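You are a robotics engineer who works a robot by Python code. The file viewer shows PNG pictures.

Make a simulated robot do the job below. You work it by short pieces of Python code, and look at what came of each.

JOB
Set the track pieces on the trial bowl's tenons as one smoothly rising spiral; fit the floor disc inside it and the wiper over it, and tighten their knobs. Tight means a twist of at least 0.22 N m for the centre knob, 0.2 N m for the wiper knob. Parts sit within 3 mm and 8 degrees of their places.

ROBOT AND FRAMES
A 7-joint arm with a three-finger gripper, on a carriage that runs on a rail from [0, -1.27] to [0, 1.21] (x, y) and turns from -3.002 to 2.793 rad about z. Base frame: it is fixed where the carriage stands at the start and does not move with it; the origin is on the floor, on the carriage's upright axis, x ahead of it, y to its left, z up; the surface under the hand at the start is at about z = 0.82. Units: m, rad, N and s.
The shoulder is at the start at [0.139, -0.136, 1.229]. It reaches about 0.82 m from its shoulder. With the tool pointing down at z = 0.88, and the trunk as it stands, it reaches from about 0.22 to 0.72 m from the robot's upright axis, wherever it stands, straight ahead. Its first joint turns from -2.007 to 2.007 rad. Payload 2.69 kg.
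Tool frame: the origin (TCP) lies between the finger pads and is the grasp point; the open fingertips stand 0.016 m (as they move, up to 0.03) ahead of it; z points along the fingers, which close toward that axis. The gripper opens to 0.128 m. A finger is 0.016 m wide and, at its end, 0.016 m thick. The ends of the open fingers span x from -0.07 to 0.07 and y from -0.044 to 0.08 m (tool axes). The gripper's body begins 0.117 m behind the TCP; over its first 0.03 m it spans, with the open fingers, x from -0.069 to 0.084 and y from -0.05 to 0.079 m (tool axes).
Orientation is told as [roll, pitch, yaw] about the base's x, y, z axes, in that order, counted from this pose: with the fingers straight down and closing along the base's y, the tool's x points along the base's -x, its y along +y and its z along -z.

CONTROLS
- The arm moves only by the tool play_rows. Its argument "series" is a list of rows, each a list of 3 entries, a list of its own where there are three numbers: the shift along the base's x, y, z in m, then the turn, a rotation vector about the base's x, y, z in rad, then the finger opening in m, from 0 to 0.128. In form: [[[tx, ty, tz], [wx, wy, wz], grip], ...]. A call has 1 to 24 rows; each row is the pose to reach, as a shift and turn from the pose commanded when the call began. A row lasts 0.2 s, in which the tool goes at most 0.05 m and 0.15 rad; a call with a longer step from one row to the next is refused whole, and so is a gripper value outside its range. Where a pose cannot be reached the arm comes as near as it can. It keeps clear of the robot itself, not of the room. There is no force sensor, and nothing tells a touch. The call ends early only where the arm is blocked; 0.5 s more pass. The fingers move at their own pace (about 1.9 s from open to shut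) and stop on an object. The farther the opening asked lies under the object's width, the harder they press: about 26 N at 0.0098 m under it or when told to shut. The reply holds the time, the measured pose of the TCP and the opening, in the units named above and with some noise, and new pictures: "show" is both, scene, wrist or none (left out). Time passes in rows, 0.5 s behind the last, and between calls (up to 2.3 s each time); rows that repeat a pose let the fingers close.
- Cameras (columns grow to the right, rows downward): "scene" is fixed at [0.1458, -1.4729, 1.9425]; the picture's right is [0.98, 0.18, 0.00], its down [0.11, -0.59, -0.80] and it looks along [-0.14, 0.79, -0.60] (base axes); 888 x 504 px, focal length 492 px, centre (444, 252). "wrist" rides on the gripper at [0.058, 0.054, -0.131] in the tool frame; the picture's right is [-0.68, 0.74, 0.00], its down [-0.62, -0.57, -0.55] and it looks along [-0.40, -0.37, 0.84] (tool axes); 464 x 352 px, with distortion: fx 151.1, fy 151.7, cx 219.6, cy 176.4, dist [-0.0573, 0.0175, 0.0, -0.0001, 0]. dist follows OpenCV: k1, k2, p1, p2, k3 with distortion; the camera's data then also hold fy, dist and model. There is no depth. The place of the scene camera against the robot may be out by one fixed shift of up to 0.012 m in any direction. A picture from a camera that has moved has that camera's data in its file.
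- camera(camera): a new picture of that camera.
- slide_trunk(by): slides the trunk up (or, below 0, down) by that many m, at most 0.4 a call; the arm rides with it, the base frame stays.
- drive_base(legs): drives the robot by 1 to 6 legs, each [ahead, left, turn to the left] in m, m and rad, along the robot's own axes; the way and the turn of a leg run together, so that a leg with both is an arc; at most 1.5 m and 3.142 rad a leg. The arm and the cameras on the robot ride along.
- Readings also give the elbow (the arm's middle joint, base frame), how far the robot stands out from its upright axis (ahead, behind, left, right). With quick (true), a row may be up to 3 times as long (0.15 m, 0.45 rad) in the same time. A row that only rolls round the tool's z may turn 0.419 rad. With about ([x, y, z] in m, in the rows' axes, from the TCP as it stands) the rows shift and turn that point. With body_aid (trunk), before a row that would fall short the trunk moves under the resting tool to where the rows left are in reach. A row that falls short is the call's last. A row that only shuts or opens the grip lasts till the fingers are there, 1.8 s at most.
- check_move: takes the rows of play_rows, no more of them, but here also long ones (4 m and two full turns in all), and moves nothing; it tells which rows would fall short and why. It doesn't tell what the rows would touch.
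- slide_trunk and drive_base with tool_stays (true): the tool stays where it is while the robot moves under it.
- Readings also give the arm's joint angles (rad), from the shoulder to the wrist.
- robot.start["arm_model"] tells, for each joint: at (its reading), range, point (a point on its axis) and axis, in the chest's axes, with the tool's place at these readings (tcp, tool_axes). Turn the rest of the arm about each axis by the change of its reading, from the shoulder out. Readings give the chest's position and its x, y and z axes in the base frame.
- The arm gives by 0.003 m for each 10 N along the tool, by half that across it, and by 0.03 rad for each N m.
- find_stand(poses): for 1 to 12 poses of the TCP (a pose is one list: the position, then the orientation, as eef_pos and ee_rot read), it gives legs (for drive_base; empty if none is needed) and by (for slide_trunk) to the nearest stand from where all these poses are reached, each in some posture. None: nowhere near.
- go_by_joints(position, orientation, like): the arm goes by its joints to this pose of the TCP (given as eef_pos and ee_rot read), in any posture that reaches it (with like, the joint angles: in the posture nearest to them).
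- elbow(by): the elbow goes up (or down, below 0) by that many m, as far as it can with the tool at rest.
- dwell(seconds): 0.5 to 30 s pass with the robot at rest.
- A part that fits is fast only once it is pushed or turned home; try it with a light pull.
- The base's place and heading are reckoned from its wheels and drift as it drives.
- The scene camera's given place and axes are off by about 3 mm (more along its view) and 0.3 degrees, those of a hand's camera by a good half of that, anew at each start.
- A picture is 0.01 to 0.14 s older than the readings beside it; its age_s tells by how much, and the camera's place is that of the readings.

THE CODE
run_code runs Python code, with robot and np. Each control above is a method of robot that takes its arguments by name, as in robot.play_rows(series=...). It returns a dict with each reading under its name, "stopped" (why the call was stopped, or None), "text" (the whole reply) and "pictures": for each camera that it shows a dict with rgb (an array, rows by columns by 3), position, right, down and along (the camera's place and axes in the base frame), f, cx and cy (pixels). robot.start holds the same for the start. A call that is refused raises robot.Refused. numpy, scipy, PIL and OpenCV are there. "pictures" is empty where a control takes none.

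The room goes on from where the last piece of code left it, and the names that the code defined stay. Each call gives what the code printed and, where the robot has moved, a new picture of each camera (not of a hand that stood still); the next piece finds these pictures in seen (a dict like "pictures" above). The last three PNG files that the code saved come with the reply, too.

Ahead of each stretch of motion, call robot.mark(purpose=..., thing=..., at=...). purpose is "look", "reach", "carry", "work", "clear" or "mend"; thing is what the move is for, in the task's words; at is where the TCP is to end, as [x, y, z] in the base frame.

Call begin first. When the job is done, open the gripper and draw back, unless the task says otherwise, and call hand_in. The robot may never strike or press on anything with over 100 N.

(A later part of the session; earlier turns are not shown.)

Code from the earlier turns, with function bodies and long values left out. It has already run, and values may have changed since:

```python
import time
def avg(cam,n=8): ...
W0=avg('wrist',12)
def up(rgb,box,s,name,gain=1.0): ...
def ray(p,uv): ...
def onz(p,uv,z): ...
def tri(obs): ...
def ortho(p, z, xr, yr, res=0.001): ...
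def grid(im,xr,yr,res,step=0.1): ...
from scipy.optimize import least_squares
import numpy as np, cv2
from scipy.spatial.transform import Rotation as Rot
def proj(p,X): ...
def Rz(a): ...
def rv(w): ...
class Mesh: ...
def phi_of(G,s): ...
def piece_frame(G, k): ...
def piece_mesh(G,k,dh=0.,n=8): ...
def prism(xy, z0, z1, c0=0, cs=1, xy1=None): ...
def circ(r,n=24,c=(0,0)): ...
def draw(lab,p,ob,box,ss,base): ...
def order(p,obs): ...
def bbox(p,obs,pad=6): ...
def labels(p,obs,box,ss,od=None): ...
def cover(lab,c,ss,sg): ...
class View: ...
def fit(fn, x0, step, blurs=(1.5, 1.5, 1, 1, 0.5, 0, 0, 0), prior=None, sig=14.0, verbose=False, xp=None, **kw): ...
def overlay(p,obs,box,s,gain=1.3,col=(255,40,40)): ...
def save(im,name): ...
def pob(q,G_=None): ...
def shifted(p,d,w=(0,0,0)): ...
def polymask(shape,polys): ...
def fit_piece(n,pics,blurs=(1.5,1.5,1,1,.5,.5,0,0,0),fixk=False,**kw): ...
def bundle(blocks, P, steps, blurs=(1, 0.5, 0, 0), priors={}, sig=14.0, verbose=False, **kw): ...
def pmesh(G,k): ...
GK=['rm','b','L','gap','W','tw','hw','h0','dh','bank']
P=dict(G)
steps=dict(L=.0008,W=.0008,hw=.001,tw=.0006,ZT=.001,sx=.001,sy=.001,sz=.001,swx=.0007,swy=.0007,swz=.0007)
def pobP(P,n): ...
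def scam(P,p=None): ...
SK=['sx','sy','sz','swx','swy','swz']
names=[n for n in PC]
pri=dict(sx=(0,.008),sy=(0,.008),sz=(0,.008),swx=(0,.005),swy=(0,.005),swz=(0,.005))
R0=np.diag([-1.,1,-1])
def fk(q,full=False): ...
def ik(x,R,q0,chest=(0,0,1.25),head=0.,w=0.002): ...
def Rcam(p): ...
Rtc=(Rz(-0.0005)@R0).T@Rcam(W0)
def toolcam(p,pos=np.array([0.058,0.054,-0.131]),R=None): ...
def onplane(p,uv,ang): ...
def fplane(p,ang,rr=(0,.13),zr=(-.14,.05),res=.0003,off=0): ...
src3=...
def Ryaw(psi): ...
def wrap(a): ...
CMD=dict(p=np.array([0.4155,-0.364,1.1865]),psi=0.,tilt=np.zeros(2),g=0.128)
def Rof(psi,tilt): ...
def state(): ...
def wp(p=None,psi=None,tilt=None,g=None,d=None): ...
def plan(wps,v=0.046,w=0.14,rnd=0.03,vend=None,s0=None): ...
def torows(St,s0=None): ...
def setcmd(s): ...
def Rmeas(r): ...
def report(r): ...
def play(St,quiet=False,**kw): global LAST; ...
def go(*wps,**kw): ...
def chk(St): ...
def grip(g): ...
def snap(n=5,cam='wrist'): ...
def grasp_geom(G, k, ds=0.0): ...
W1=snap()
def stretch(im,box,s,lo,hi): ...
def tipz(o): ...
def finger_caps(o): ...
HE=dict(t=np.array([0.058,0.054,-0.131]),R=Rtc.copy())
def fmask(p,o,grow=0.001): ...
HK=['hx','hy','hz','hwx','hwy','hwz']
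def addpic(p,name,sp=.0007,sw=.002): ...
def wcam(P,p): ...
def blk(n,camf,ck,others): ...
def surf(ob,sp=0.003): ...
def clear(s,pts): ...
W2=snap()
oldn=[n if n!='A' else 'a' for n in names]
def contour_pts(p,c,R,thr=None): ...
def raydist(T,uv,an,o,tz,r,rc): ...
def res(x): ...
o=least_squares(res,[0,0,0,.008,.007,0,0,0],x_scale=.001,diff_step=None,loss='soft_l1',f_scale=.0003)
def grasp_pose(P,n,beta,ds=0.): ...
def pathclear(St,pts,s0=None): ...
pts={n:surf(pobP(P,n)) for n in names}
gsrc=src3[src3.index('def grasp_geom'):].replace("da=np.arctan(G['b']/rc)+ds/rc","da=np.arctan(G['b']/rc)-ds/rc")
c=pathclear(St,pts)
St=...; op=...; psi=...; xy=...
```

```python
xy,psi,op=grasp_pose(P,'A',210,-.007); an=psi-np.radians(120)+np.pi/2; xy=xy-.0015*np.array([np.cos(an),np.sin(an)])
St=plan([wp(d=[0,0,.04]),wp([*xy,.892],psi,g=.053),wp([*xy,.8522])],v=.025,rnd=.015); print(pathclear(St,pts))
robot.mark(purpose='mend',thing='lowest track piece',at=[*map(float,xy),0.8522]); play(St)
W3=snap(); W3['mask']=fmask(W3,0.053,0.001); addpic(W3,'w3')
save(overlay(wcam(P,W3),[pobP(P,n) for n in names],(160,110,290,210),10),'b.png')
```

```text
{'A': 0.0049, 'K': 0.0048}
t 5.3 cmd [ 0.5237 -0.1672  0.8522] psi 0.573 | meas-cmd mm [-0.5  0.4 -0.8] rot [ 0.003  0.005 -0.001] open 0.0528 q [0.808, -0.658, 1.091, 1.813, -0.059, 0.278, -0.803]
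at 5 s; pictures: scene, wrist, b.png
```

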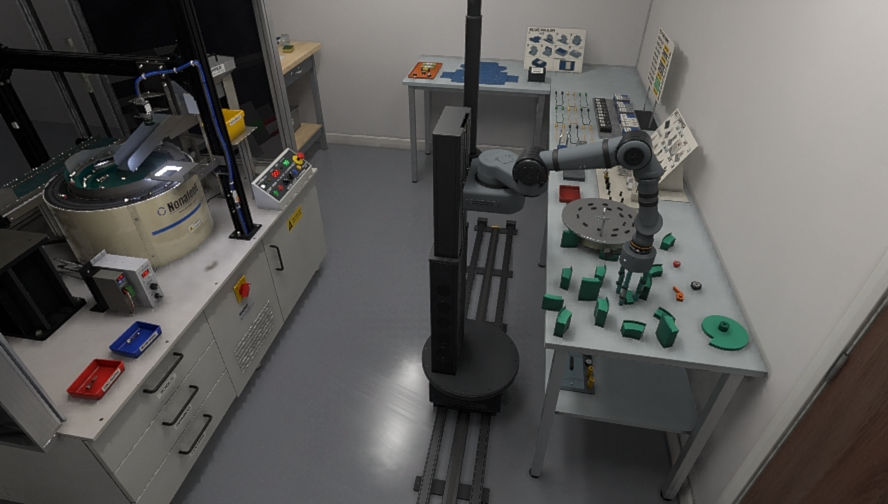

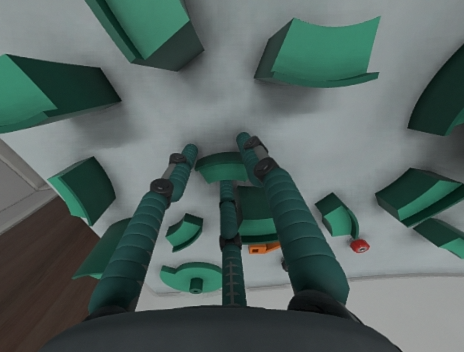

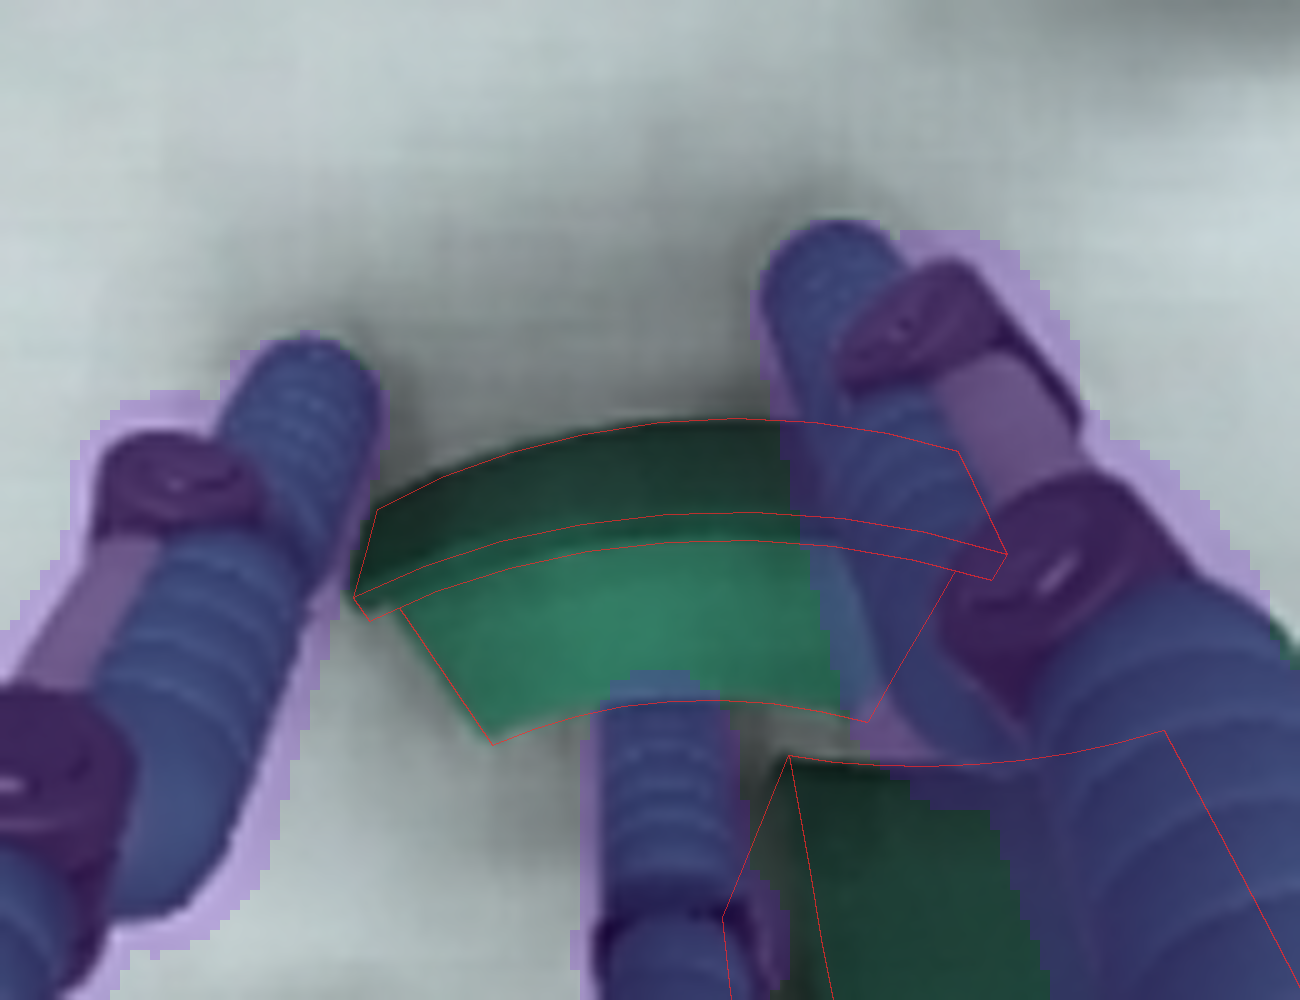

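```python
robot.mark(purpose='reach',thing='lowest track piece',at=[*map(float,CMD['p'])])
grip(0.028)
W4=snap(); W4['mask']=fmask(W4,LAST['opening'],0.001); addpic(W4,'w4')
save(overlay(wcam(P,W4),[pobP(P,n) for n in names],(160,110,290,210),10),'b.png')
S=scam(P)
b=onz(S,np.array([560+492/12-.5,195+495/12-.5]),0.89); print('outlet post',b)
for z in(.95,.96,.97,.98): print(z,proj(S,[b[0],b[1],z]),onz(S,np.array([[560+420/12-.5,195+275/12-.5],[560+605/12-.5,195+290/12-.5]]),z).ravel())
print(560+528/12-.5,195+295/12-.5)
print('wiper post',tri([(S,np.array([560+985/12-.5,195+(1045-660)/12-.5])),(wcam(P,W1),np.array([364+470/6-.5,50+945/6-.5]))]))
```

```text
t 6.0 cmd [ 0.5237 -0.1672  0.8522] psi 0.573 | meas-cmd mm [-0.6  0.3 -0.7] rot [ 0.003  0.005 -0.001] open 0.0402 q [0.81, -0.658, 1.091, 1.815, -0.058, 0.278, -0.805] 
outlet post [0.4501 0.0925 0.89  ]
0.95 [603.6885 222.1729] [0.4193 0.1191 0.95   0.4743 0.1206 0.95  ]
0.96 [604.2306 219.859 ] [0.4166 0.1029 0.96   0.471  0.1044 0.96  ]
0.97 [604.7764 217.5295] [0.4138 0.0867 0.97   0.4677 0.0882 0.97  ]
0.98 [605.3259 215.184 ] [0.411  0.0705 0.98   0.4644 0.072  0.98  ]
603.5 219.08333333333334
wiper post (array([0.606 , 0.1751, 0.8945]), [array([0.1, 0.1]), array([ 0.65, -0.  ])])
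at 6 s; pictures: scene, wrist, b.png
```

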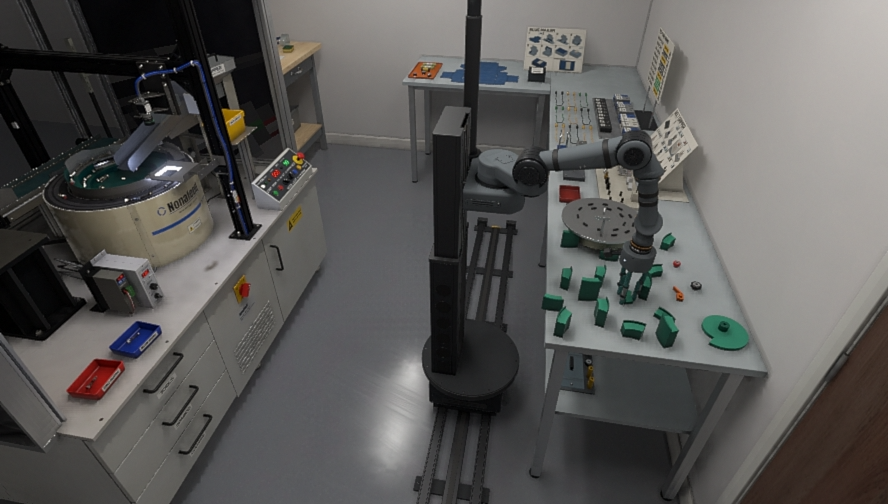

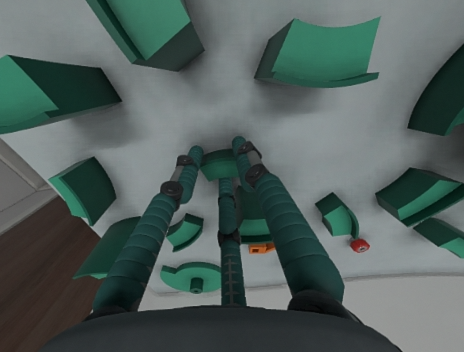

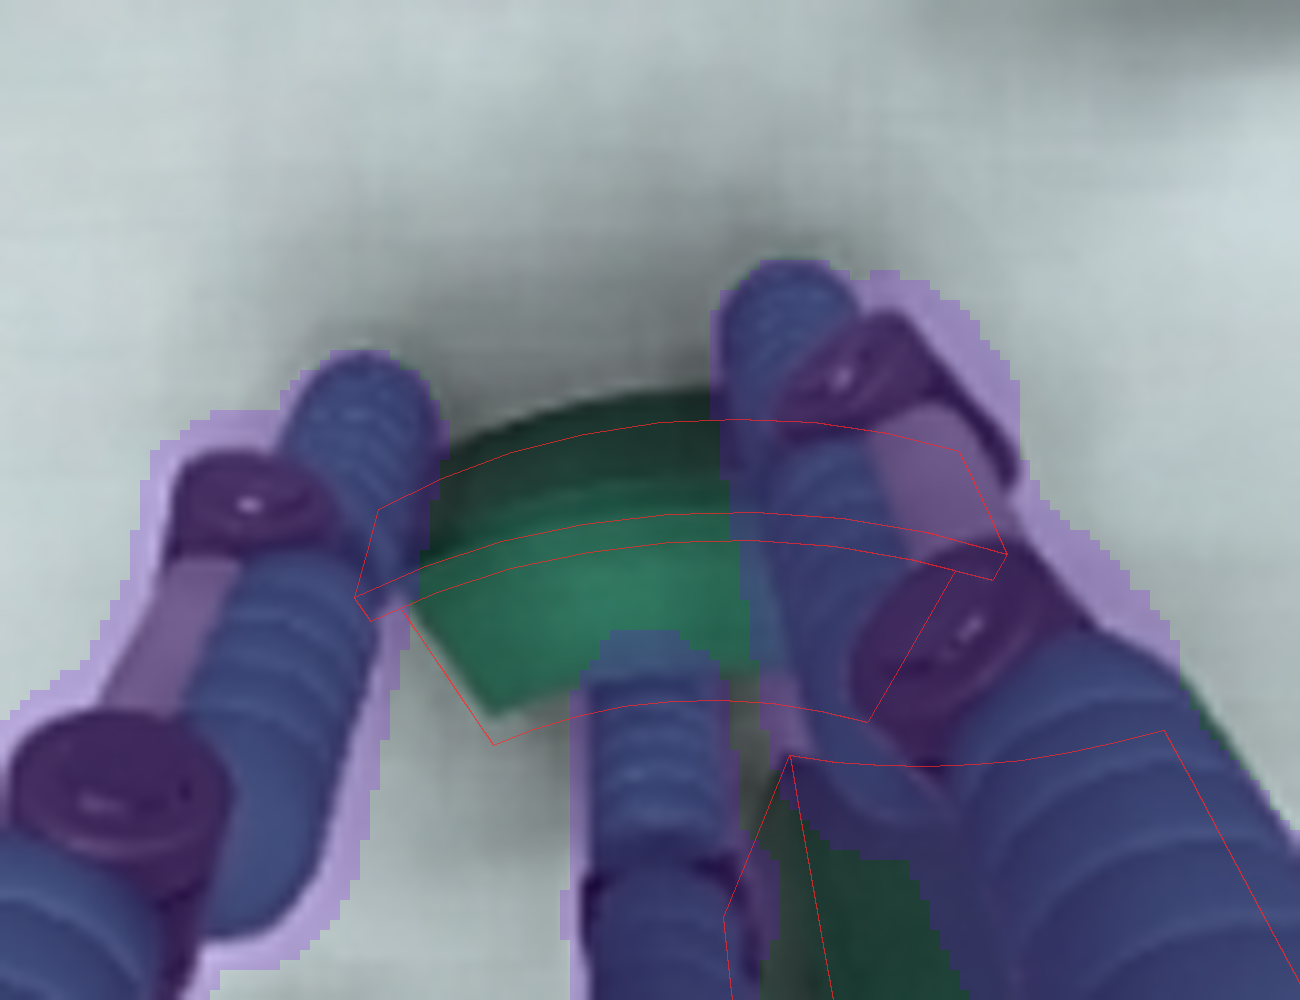

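```python
print(onz(wcam(P,W4),np.array([160+49.5-.5,110+71.5-.5]),0.8185+0.0158))
P['Ax']-=0.003
def fitsub(blocks,keys,blurs,**kw): return bundle(blocks,P,{k:steps[k] for k in keys},blurs=blurs,priors={k:pri[k] for k in keys if k in pri},**kw)
bl=[blk(n,lambda P:wcam(P,W4),W4['keys'],names) for n in 'BCEFGHMP']
print(fitsub(bl,W4['keys'],(1,.5,0,0))[1],[round(P[k],4) for k in W4['keys']])
print(fitsub([blk('A',lambda P:wcam(P,W4),[],names)],['Ax','Ay','Aa'],(1.5,1,1,.5,0,0)),[P['A'+c] for c in 'xya'])
save(overlay(wcam(P,W4),[pobP(P,n) for n in names],(160,110,290,210),10),'b.png')
def toolpose(c):
    R=Rcam(c)@HE['R'].T; return R,c['position']-R@HE['t']
Rt,tt=toolpose(wcam(P,W4)); print('tool',tt,CMD['p'],Rot.from_matrix(Rt@Rof(CMD['psi'],CMD['tilt']).T).as_rotvec())
m,Rp,tp=pobP(P,'A'); HOLD=dict(R=Rt.T@Rp,t=Rt.T@(tp-tt),k=0); print(HOLD)
P.update(bx=0.464,by=0.217,bz=0.89,ba=2.445)
def slot(P,k):
    o,a=piece_frame(P,k); return Rz(P['ba']+a),np.array([P['bx'],P['by'],P['bz']])+Rz(P['ba'])@o
def tool_for(Rp,tp,psi_near):
    R=Rp@HOLD['R'].T; t=tp-R@HOLD['t']; M=R@R0.T; psi=np.arctan2(M[1,0]-M[0,1],M[0,0]+M[1,1]); psi=psi_near+wrap(psi-psi_near)
    return t,psi,Rot.from_matrix(R@Ryaw(psi).T).as_rotvec()[:2]
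t,psi,tl=tool_for(*slot(P,0),CMD['psi']); print(t,psi,tl)
St=plan([wp(d=[0,0,.075]),wp([.50,-.02,1.05],(psi+CMD['psi'])/2),wp([t[0]+.01,t[1]-.08,1.05],psi),wp([t[0],t[1],1.01])],rnd=.05); print(len(St),chk(St))
robot.mark(purpose='carry',thing='lowest track piece',at=[*map(float,t)]); play(St)
W5=snap(); W5['mask']=fmask(W5,LAST['opening'],0.001); addpic(W5,'w5'); S5=snap(8,'scene')
up(W5['f32'],(0,0,464,352),3,'a.png',1.4)
```

```text
[ 0.5421 -0.1823  0.8343]
[ 6.2  7.2 14.5  6.   6.3  6.1  7.4  6.4] [np.float64(0.0001), np.float64(0.0007), np.float64(0.0009), np.float64(-0.0), np.float64(-0.0001), np.float64(-0.0007)]
({'Ax': np.float64(0.0002205795550841659), 'Ay': np.float64(0.00032864332975648817), 'Aa': np.float64(0.019723549026573584)}, array([3.7], dtype=float32)) [np.float64(0.5268654379904358), np.float64(-0.1598605748426154), np.float64(-1.656025879777306)]
tool [ 0.5219 -0.1656  0.8482] [ 0.5237 -0.1672  0.8522] [ 0.0031  0.0037 -0.001 ]
{'R': array([[ 0.6113, -0.7915,  0.0015],
       [-0.7915, -0.6111,  0.0047],
       [-0.0027, -0.0039, -0.9999]]), 't': array([-0.0074,  0.002 ,  0.0298]), 'k': 0}
[0.4264 0.2817 0.9198] -0.4698223258516938 [ 0.0048 -0.0008]
14 every row is in reach
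t 9.3 cmd [0.4264 0.2817 1.01  ] psi -0.470 | meas-cmd mm [-1.6 -1.7 -0.6] rot [-0.002 -0.002  0.001] open 0.0402 q [-0.028, -0.897, 0.599, 1.974, -0.171, 0.66, 1.227]
at 9 s; pictures: scene, wrist, b.png, a.png
```

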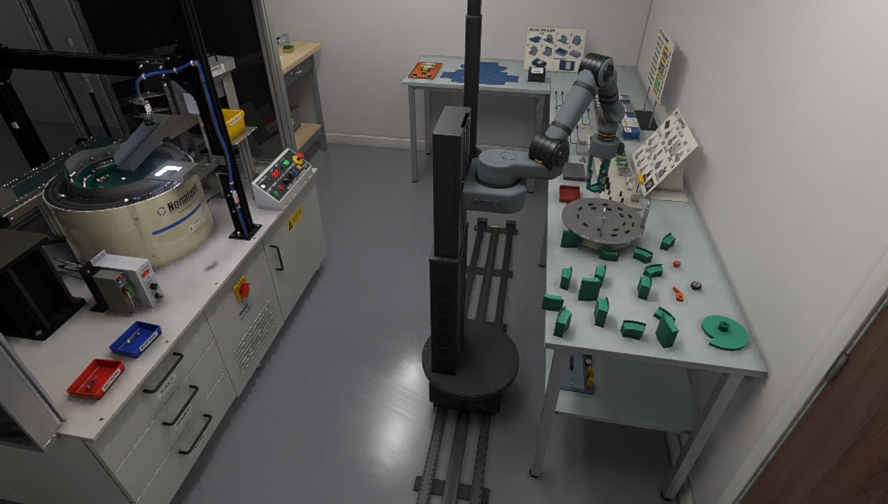

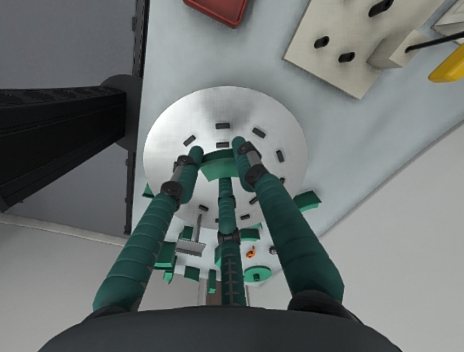

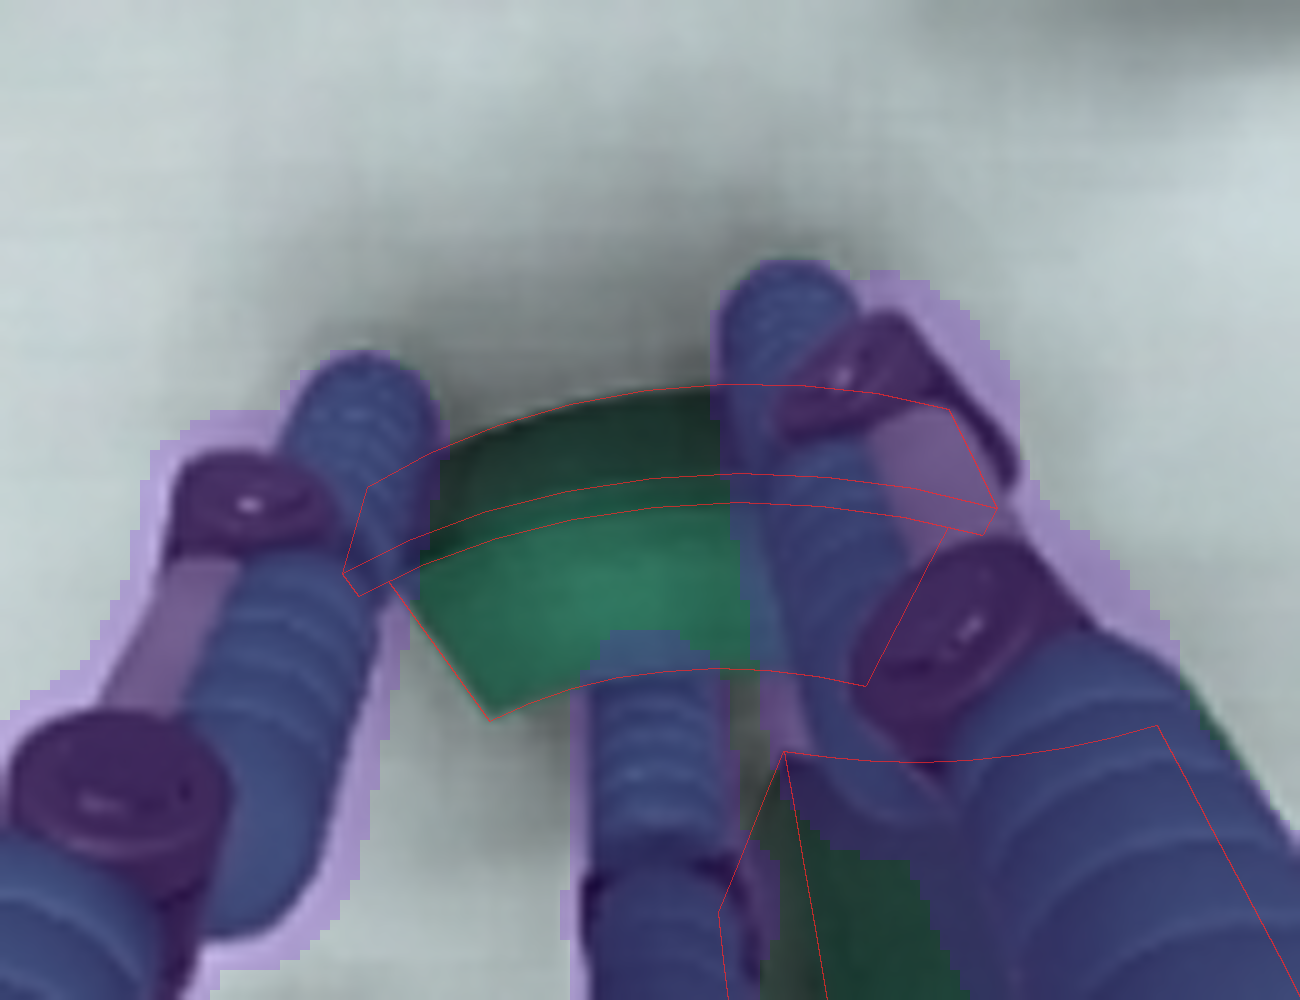

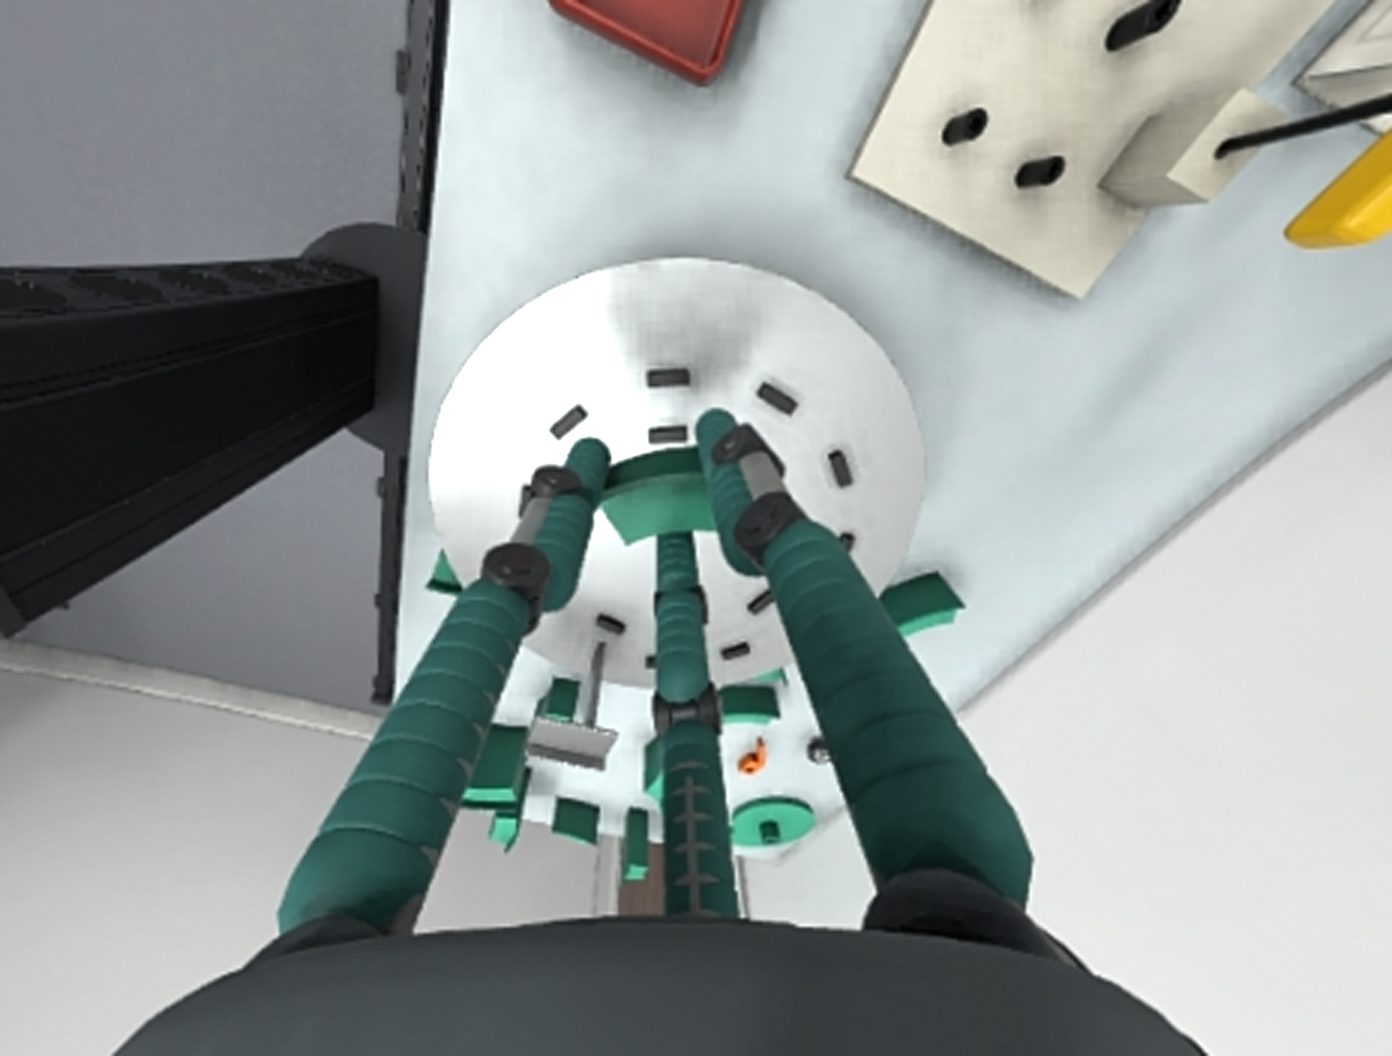

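```python
src5=r'''
_tc={}
def tmesh(P):
    key=(P['tl'],P['tb'],P['th'])
    if key not in _tc:
        a,b=P['tl']/2,P['tb']/2; _tc[key]=Mesh(prism([(-a,-b),(a,-b),(a,b),(-a,b)],0,P['th'],0,1))
    return _tc[key]
def tenon(P,k):
    R,t=slot(P,k); return (tmesh(P),R@Rz(P['ta']),t+R@[0,P['tr'],0])
def plate(P):
    key=('pl',P['pr'])
    if key not in _tc: _tc[key]=Mesh(prism(circ(P['pr'],72),-.008,0,0,1)); _tc[key].layer=-1
    return (_tc[key],np.eye(3),np.array([P['bx'],P['by'],P['bz']])+Rz(P['ba'])@[P['pox'],P['poy'],0])
def held(c,H=None):
    H=H or HOLD; R,t=toolpose(c); return (H['mesh'] if 'mesh' in H else pmesh(P,H['k']),R@H['R'],t+R@H['t'])
def addmask(p,obs,c,grow=2):
    lab,_=labels(c,obs,(0,0,464,352),1); p['mask']=p['mask']&(cv2.dilate((lab>0).astype(np.uint8),np.ones((2*grow+1,)*2,np.uint8))==0)
'''
exec(src5)
P.update(tl=.020,tb=.008,th=.007,ta=0.,tr=0.,pr=.158,pox=-.004,poy=.003,b=0.0315/2/np.pi,L=0.0598)
steps.update(tl=.001,tb=.0008,th=.0012,ta=.06,pr=.0008,pox=.0008,poy=.0008,bx=.0006,by=.0006,bz=.001,ba=.006,rm=.0006,b=.0001,L=.0001)
c=wcam(P,W5)
save(overlay(c,[plate(P)]+[tenon(P,k) for k in range(16)]+[held(c)],(135,80,320,265),7,1.0),'a.png')
save(overlay(scam(P,S5),[plate(P)]+[tenon(P,k) for k in range(16)],(555,185,660,255),12,1.3),'b.png')
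up(W5['f32'],(175,115,295,170),12,'c.png',1.0)
```

```text
at 9 s; pictures: a.png, b.png, c.png
```

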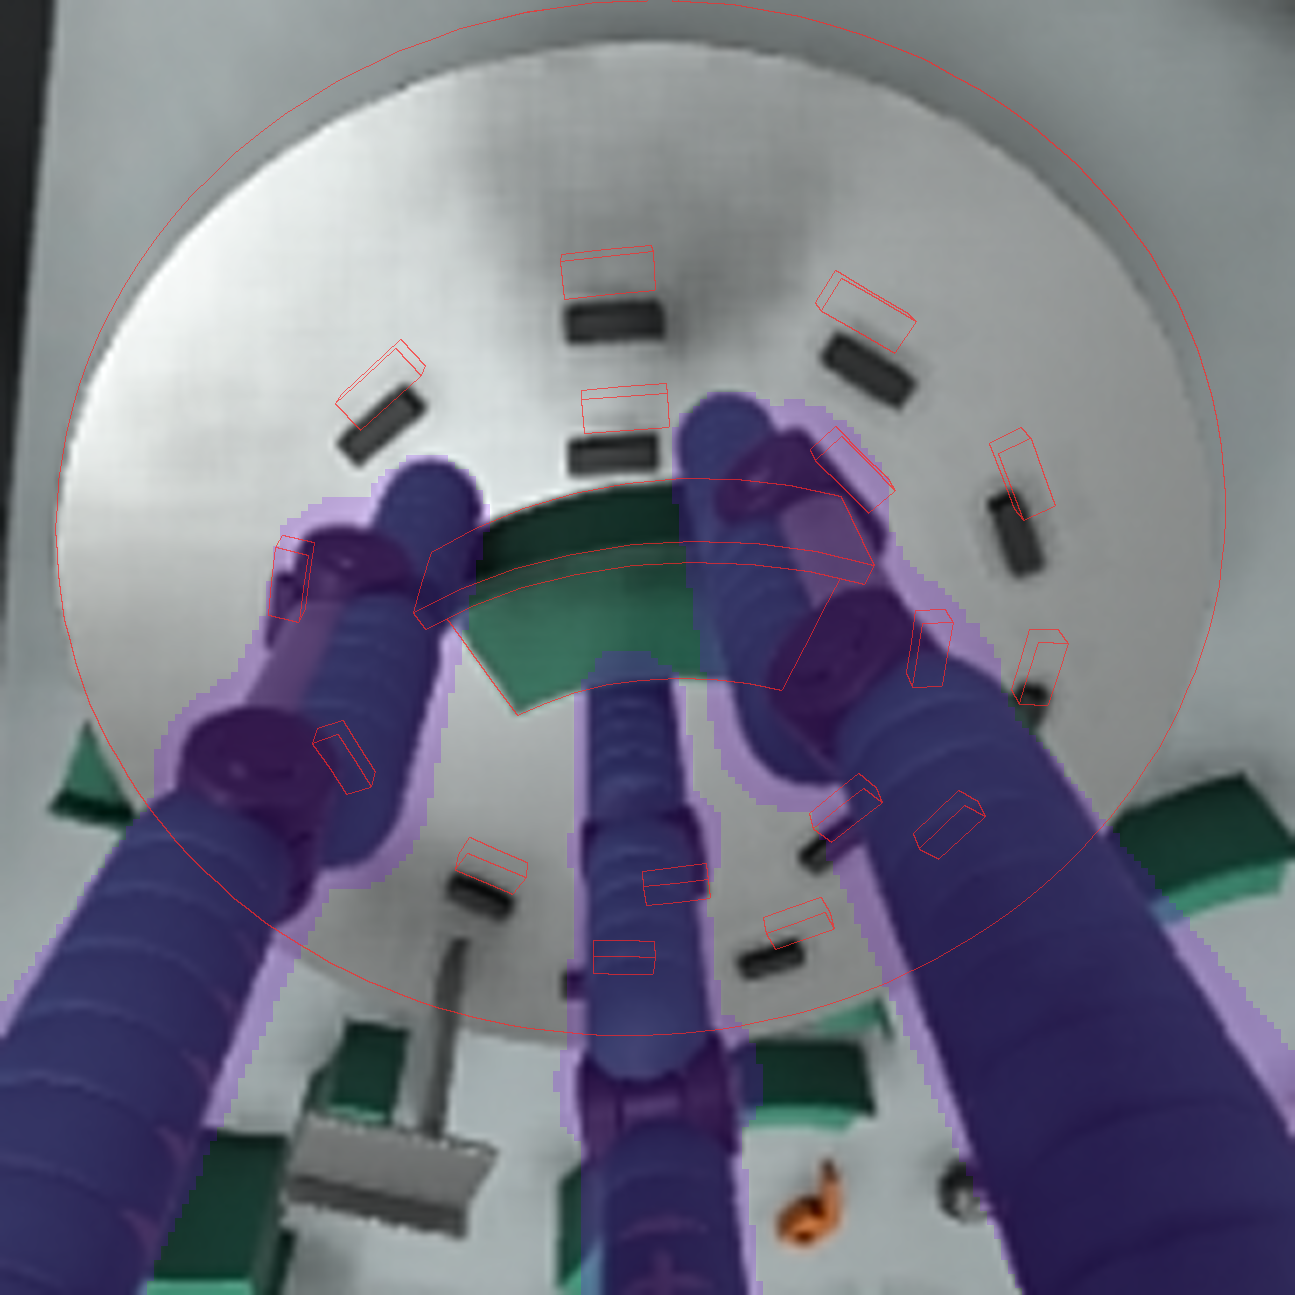

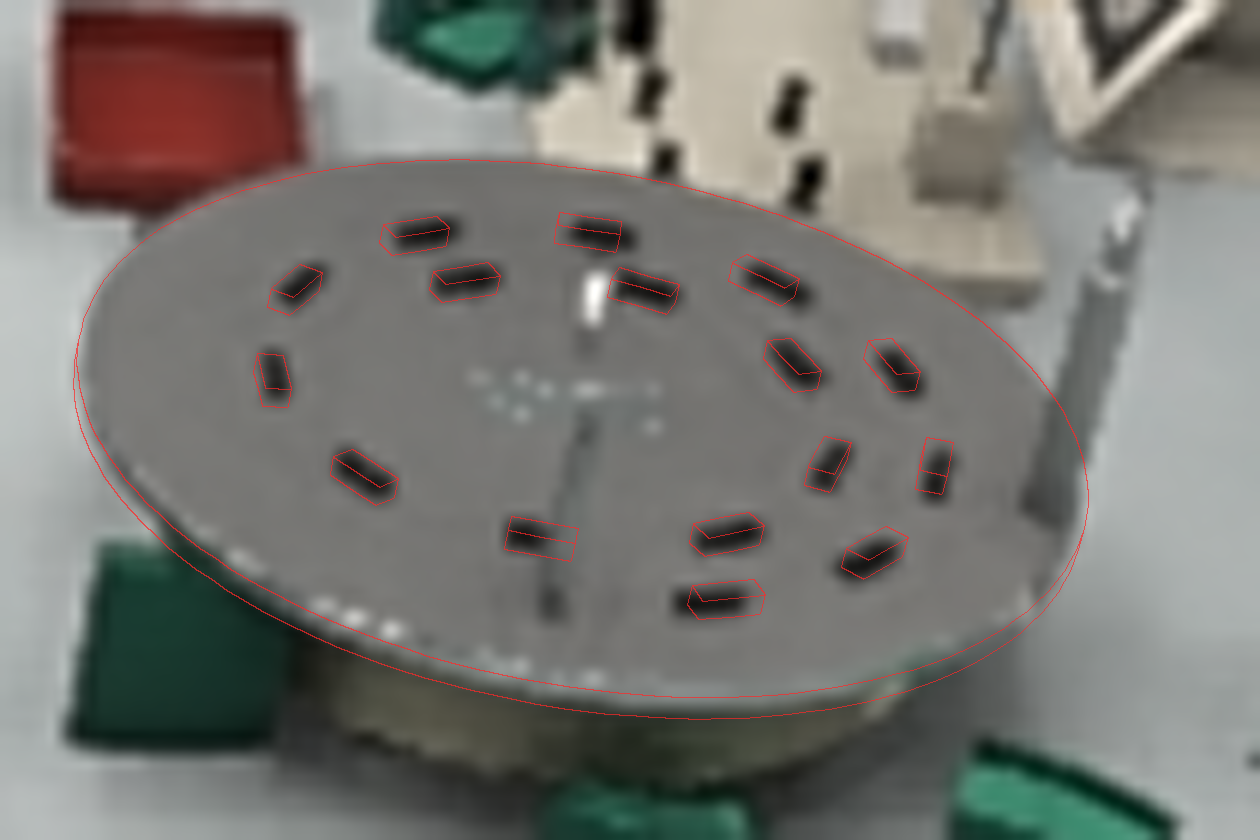

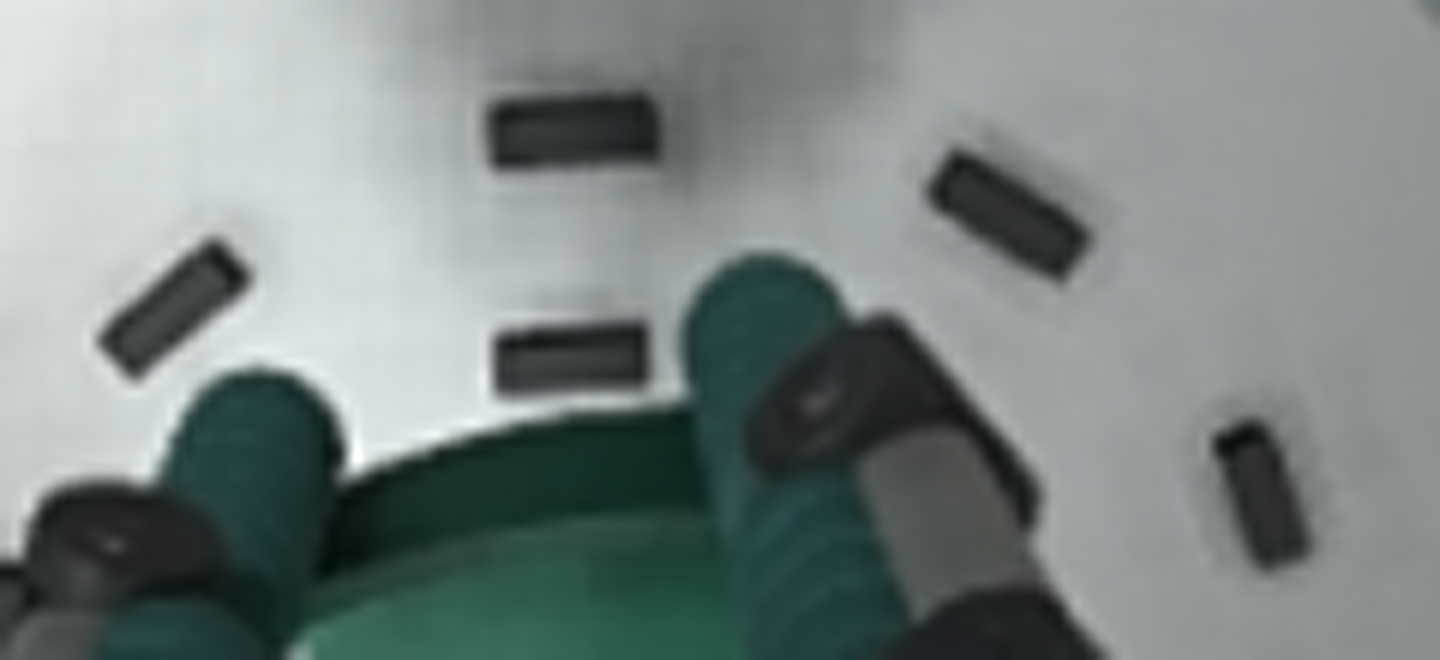

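```python
uvW={9:(614,321),0:(613,453),8:(382,424),10:(868,370),11:(1015,533),5:(480,897),14:(771,959)}
uvW={k:np.array(v)/7.+[135-.43,80-.43] for k,v in uvW.items()}
uvS={0:(466,279),1:(643,290),2:(793,364),3:(830,465),4:(728,534),6:(364,476),7:(273,378),8:(300,286),9:(423,234),10:(599,235),11:(775,285),12:(897,369),13:(936,470),14:(869,557),15:(711,602)}
uvS={k:np.array(v)/12.+[555-.46,185-.46] for k,v in uvS.items()}
kk=['bx','by','bz','ba','rm','b','L']
def res(x):
    Q=dict(P); Q.update(zip(kk,x)); c=wcam(Q,W5); s=scam(Q)
    return np.concatenate([proj(c,slot(Q,k)[1]+[0,0,.0035])-v for k,v in uvW.items()]+[proj(s,slot(Q,k)[1]+[0,0,.0035])-v for k,v in uvS.items()])
o=least_squares(res,[P[k] for k in kk],x_scale=.001); print(o.x,o.x[5]*2*np.pi,o.fun.round(1)); P.update(zip(kk,o.x))
# hand-eye from the fingertips
for k,v in zip(HK[:3],HE['t']-[.058,.054,-.131]): pri[k]=(v,.0005)
dz=P['hz']-pri['hz'][0]; P['hz']-=dz; P['ZT']+=dz; P['sz']+=dz; P['bz']+=dz
for n in names+['a']: pass
BK=['bx','by','bz','ba','rm','b','L','tl','tb','th','ta']
def tblk(camf,ck,ks):
    def fn(P,full): return camf(P),[tenon(P,k) for k in ks],len(ks)
    return fn,BK+ck
def plblk(camf,ck):
    def fn(P,full): return camf(P),[plate(P)],1
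    return fn,['bx','by','bz','pr','pox','poy']+ck
W5['mask']=fmask(W5,.04,.001); addmask(W5,[held(wcam(P,W5))],wcam(P,W5))
S5['mask']=polymask((504,888),[np.array([(560,470),(600,470),(575,620),(545,620)])/12.+[555,185],np.array([(1030,330),(1150,330),(1080,540),(1020,540)])/12.+[555,185]])
W5p=dict(W5); W5p['mask']=W5['mask'].copy(); W5p['mask'][185:]=0
P['pox']=P['poy']=0.;P['pr']=.156;P['tb']=.007
bb=[tblk(lambda P:wcam(P,W5),HK+W5['keys'],range(16)),tblk(lambda P:scam(P,S5),SK,range(16)),plblk(lambda P:wcam(P,W5p),HK+W5['keys'])]
print(fitsub(bb,BK+['pr','pox','poy'],(1.5,1,1,.5,0,0,0))); print({k:round(float(P[k]),5) for k in BK+['pr','pox','poy']})
c=wcam(P,W5)
save(overlay(c,[plate(P)]+[tenon(P,k) for k in range(16)]+[held(c)],(135,80,320,265),7,1.0),'a.png')
save(overlay(scam(P,S5),[plate(P)]+[tenon(P,k) for k in range(16)],(555,185,660,255),12,1.3),'b.png')
```

```text
[0.4644 0.2081 0.8959 2.4549 0.0674 0.0049 0.0596] 0.03101067418906587 [-0.4 -0.2 -0.3  0.1 -0.3 -0.2 -0.4 -0.2 -0.3 -0.2 -0.2 -0.3 -0.1 -0.1  0.3  0.2  0.5 -0.   0.4  0.   0.2 -0.1  0.1 -0.1  0.2 -0.3  0.5 -0.3  0.5 -0.1  0.6
 -0.1  0.6 -0.1  0.5 -0.   0.5  0.3  0.1  0.3 -0.1  0.   0.  -0.2]
({'bx': np.float64(8.682513952807777e-05), 'by': np.float64(9.181998893064371e-05), 'bz': np.float64(0.00022804515969486772), 'ba': np.float64(0.002372785348982833), 'rm': np.float64(4.931943791651435e-05), 'b': np.float64(1.3647531875470265e-05), 'L': np.float64(3.0492931006467536e-05), 'tl': np.float64(0.00022589178368791768), 'tb': np.float64(0.00014614530197730528), 'th': np.float64(0.00036248620965576305), 'ta': np.float64(0.00927520864599209), 'pr': np.float64(0.0003498026136073036), 'pox': np.float64(0.0003705614378385732), 'poy': np.float64(0.00018700217096322025)}, array([9.1, 8.3, 7.3], dtype=float32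))
{'bx': 0.46487, 'by': 0.20797, 'bz': 0.89911, 'ba': 2.45566, 'rm': 0.06726, 'b': 0.00496, 'L': 0.05966, 'tl': 0.02097, 'tb': 0.00733, 'th': 0.00656, 'ta': 0.00463, 'pr': 0.15412, 'pox': 0.00026, 'poy': -0.00012}
at 9 s; pictures: a.png, b.png
```

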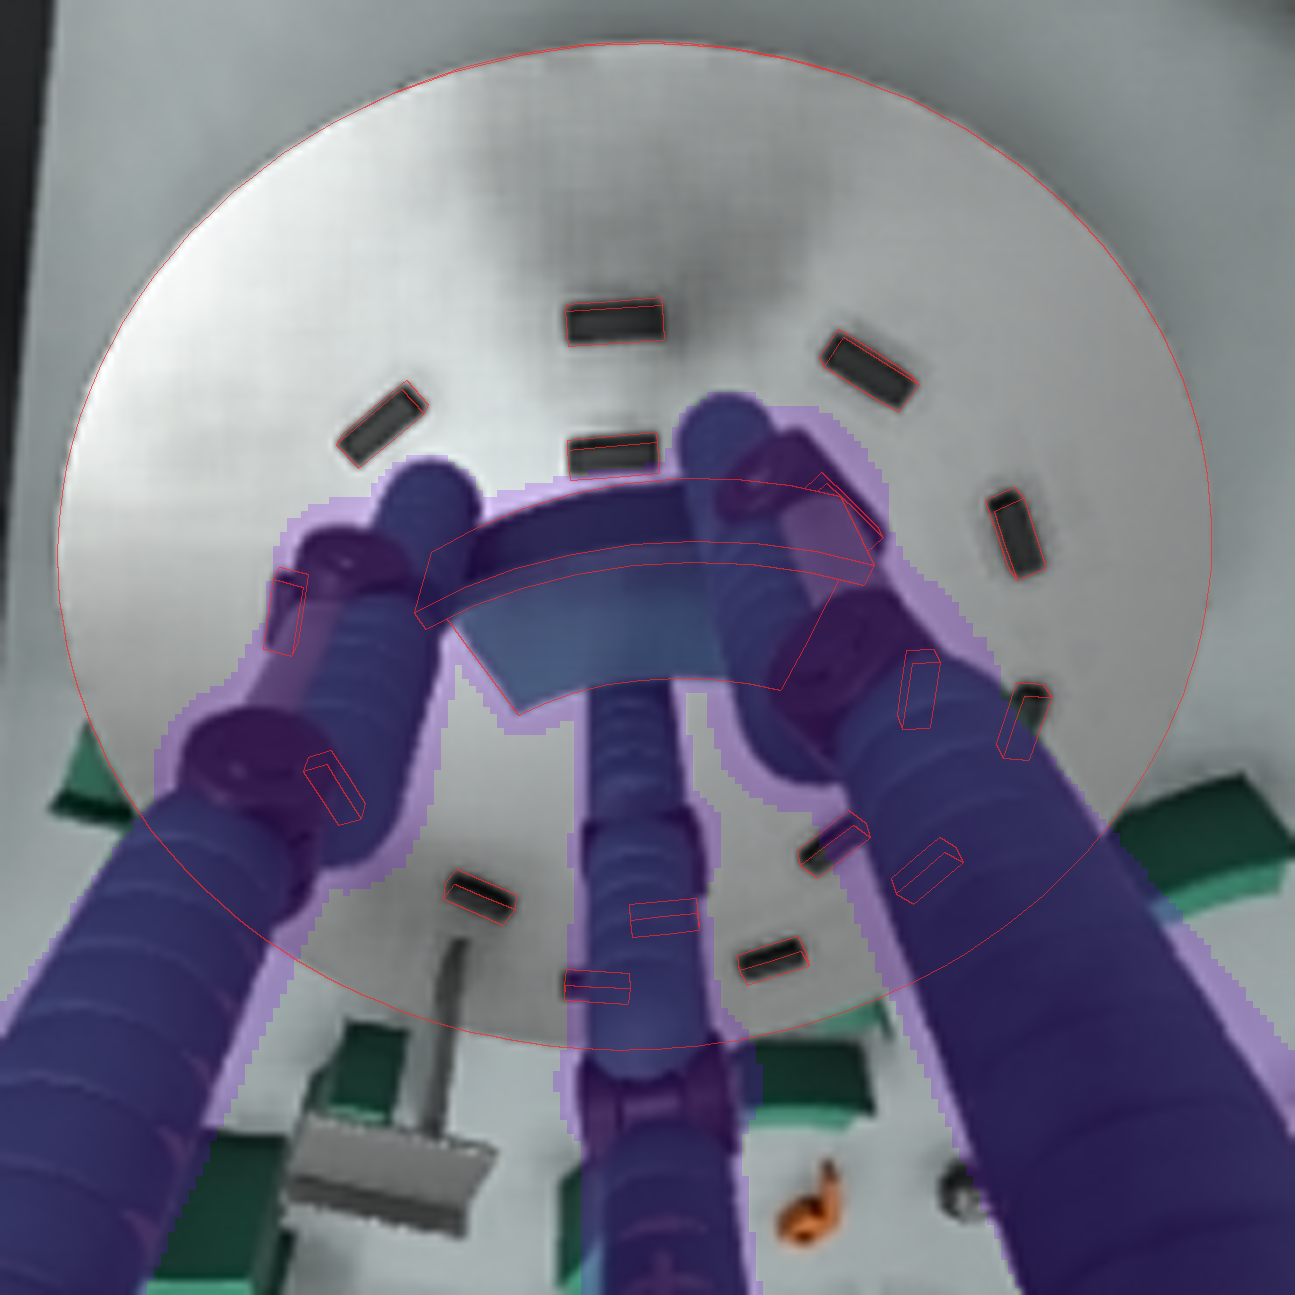

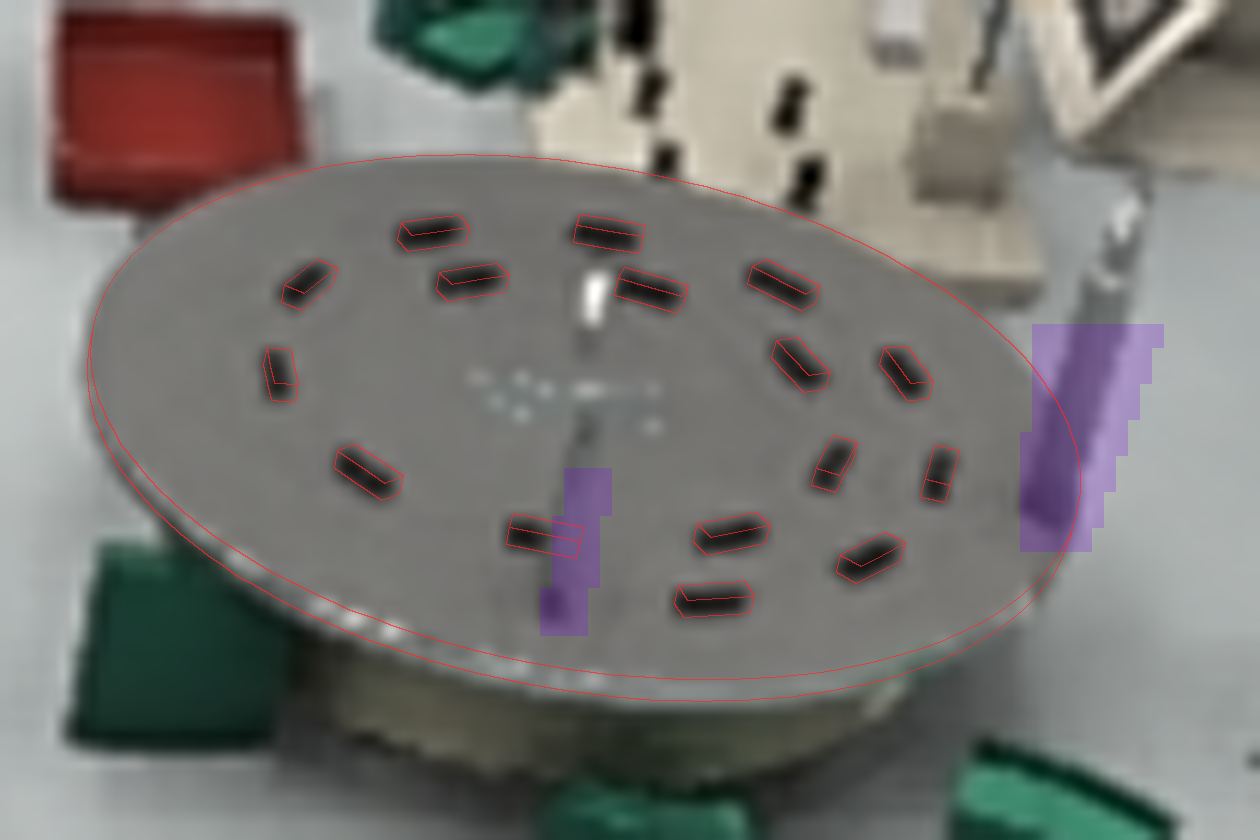

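```python
src6=r'''
def dmesh(P):
    key=('d',)+tuple(P[k] for k in('rd','b','td','hr','hh','dgap'))
    if key not in _tc:
        ph=np.linspace(0,2*np.pi-P['dgap'],49)[::-1]; r=P['rd']+P['b']*ph
        xy=np.c_[r*np.cos(-ph),r*np.sin(-ph)]
        _tc[key]=Mesh(prism(xy,0,P['td'],0,1)+prism(circ(P['hr'],20),P['td'],P['hh'],2,3)+[(np.c_[circ(.0042,12),np.full(12,P['hh'])],[0,0,1.],4)])
    return _tc[key]
def dob(P): return (dmesh(P),Rz(P['da']),np.array([P['dx'],P['dy'],P['ZT']]))
'''
exec(src6)
P.update(rd=.052,td=.010,hr=.013,hh=.032,dgap=0.,dx=.804,dy=-.263,da=np.radians(-135))
steps.update(rd=.0007,td=.001,hr=.0007,hh=.001,dx=.001,dy=.001,da=.015)
DK=['rd','td','hr','hh','dx','dy','da']
def dblk(camf,ck):
    def fn(P,full): return camf(P),[dob(P)],1
    return fn,DK+['ZT']+ck
W0['mask']&=fmask(W0,.128,.0015)
db=[dblk(lambda P,w=w:wcam(P,w),HK+w['keys']) for w in(W0,W1,W2,W3,W4)]+[dblk(scam,SK)]
print(fitsub(db,DK,(2,1.5,1,1,.5,0,0,0))); print({k:round(float(P[k]),5) for k in DK})
# everything together
def blk(n,camf,ck,others):
    def fn(P,full): return camf(P),[pobP(P,n)]+([pobP(P,m) for m in others if m!=n] if full else []),1
    return fn,[n+c for c in 'xyak']+['gap','W','hw','tw','ZT','h0','dh']+ck
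steps['gap']=.0008; steps.pop('bank',None); P['bank']=0.
blocks=[blk(n,scam,SK,oldn) for n in oldn]+[blk(n,lambda P:wcam(P,W0),HK+W0['keys'],oldn) for n in oldn if n not in 'N']+[blk(n,lambda P:wcam(P,W1),HK+W1['keys'],oldn) for n in 'aBCDEFGHMP']
blocks+=[blk(n,lambda P:wcam(P,W2),HK+W2['keys'],names) for n in 'BCEFGHMP']+[blk(n,lambda P:wcam(P,W4),HK+W4['keys'],names) for n in 'BCDEFGHMP']
t0=time.time();sd,r=bundle(blocks+db+bb,P,steps,blurs=(.5,0,0),priors=pri); print(r,time.time()-t0)
for ks_ in(GK,SK+['ZT'],HK,BK+['pr'],DK,W0['keys'],W1['keys'],W2['keys'],W4['keys'],W5['keys']): print({k:round(float(P[k]),5) for k in ks_})
save(np.hstack([overlay(wcam(P,W1),[dob(P)],(160,205,240,265),9),overlay(wcam(P,W0),[dob(P)],(270,140,350,200),9)]),'a.png')
```

```text
({'rd': np.float64(0.00013254841693128642), 'td': np.float64(0.00011382460557126802), 'hr': np.float64(0.00015651973302537153), 'hh': np.float64(0.00020341968318950756), 'dx': np.float64(0.00017921904625064087), 'dy': np.float64(0.00011239345512411454), 'da': np.float64(0.0039504948134617855)}, array([7.1, 6.2, 7.4, 8.9, 6.2, 6.5], dtype=float32))
{'rd': 0.0518, 'td': 0.01144, 'hr': 0.01369, 'hh': 0.03332, 'dx': 0.8015, 'dy': -0.26539, 'da': -2.27773}
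[ 9.5  9.9  9.8  9.8 11.8  7.4 10.7 12.8 12.4 10.1  8.9  9.7 10.2  8.8  7.3 10.5  7.4  9.3  7.4  5.5  6.8  5.4  6.4  7.1  5.4  9.   7.1 11.5  7.6  6.1  5.
  6.8  5.6  8.5  5.4  4.4  6.6  7.4  5.5  5.4  4.5  5.3  8.1  4.5  5.6  7.6  5.3  5.2  4.6  5.4  6.8  4.8 14.3  5.8  5.7  5.6  5.8  5.3  7.   5.7  6.4  6.
  6.   6.4  9.   7.8  7.3] 22.643717527389526
{'rm': 0.06725, 'b': 0.00497, 'L': 0.05964, 'gap': 0.00104, 'W': 0.02943, 'tw': 0.00336, 'hw': 0.00903, 'h0': 0.01165, 'dh': 0.00424, 'bank': 0.0}
{'sx': 0.00183, 'sy': -0.00232, 'sz': -0.00459, 'swx': -0.00178, 'swy': -0.00036, 'swz': 0.00094, 'ZT': 0.82058}
{'hx': -0.00077, 'hy': -0.00011, 'hz': -0.00108, 'hwx': 0.00209, 'hwy': -0.00096, 'hwz': -0.00046}
{'bx': 0.46418, 'by': 0.20759, 'bz': 0.89912, 'ba': 2.45433, 'rm': 0.06725, 'b': 0.00497, 'L': 0.05964, 'tl': 0.02098, 'tb': 0.0073, 'th': 0.00646, 'ta': 0.00449, 'pr': 0.154}
{'rd': 0.05173, 'td': 0.01167, 'hr': 0.01371, 'hh': 0.03367, 'dx': 0.80207, 'dy': -0.26555, 'da': -2.27358}
{'w0x': 0.00017, 'w0y': -0.00074, 'w0z': 0.00081, 'w0wx': 0.00182, 'w0wy': 0.00081, 'w0wz': -0.00047}
{'w1x': -0.00075, 'w1y': -0.00048, 'w1z': -0.00054, 'w1wx': -0.0002, 'w1wy': 0.00262, 'w1wz': 0.00082}
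{'w2x': 9e-05, 'w2y': 0.00048, 'w2z': -0.00027, 'w2wx': -0.00089, 'w2wy': 0.00094, 'w2wz': 0.00013}
{'w4x': -9e-05, 'w4y': 0.00091, 'w4z': 0.00074, 'w4wx': -0.0004, 'w4wy': -0.00042, 'w4wz': -0.00107}
{'w5x': -0.00054, 'w5y': -0.00016, 'w5z': -0.00019, 'w5wx': -0.00042, 'w5wy': 0.00068, 'w5wz': 0.00044}
at 9 s; pictures: a.png
```

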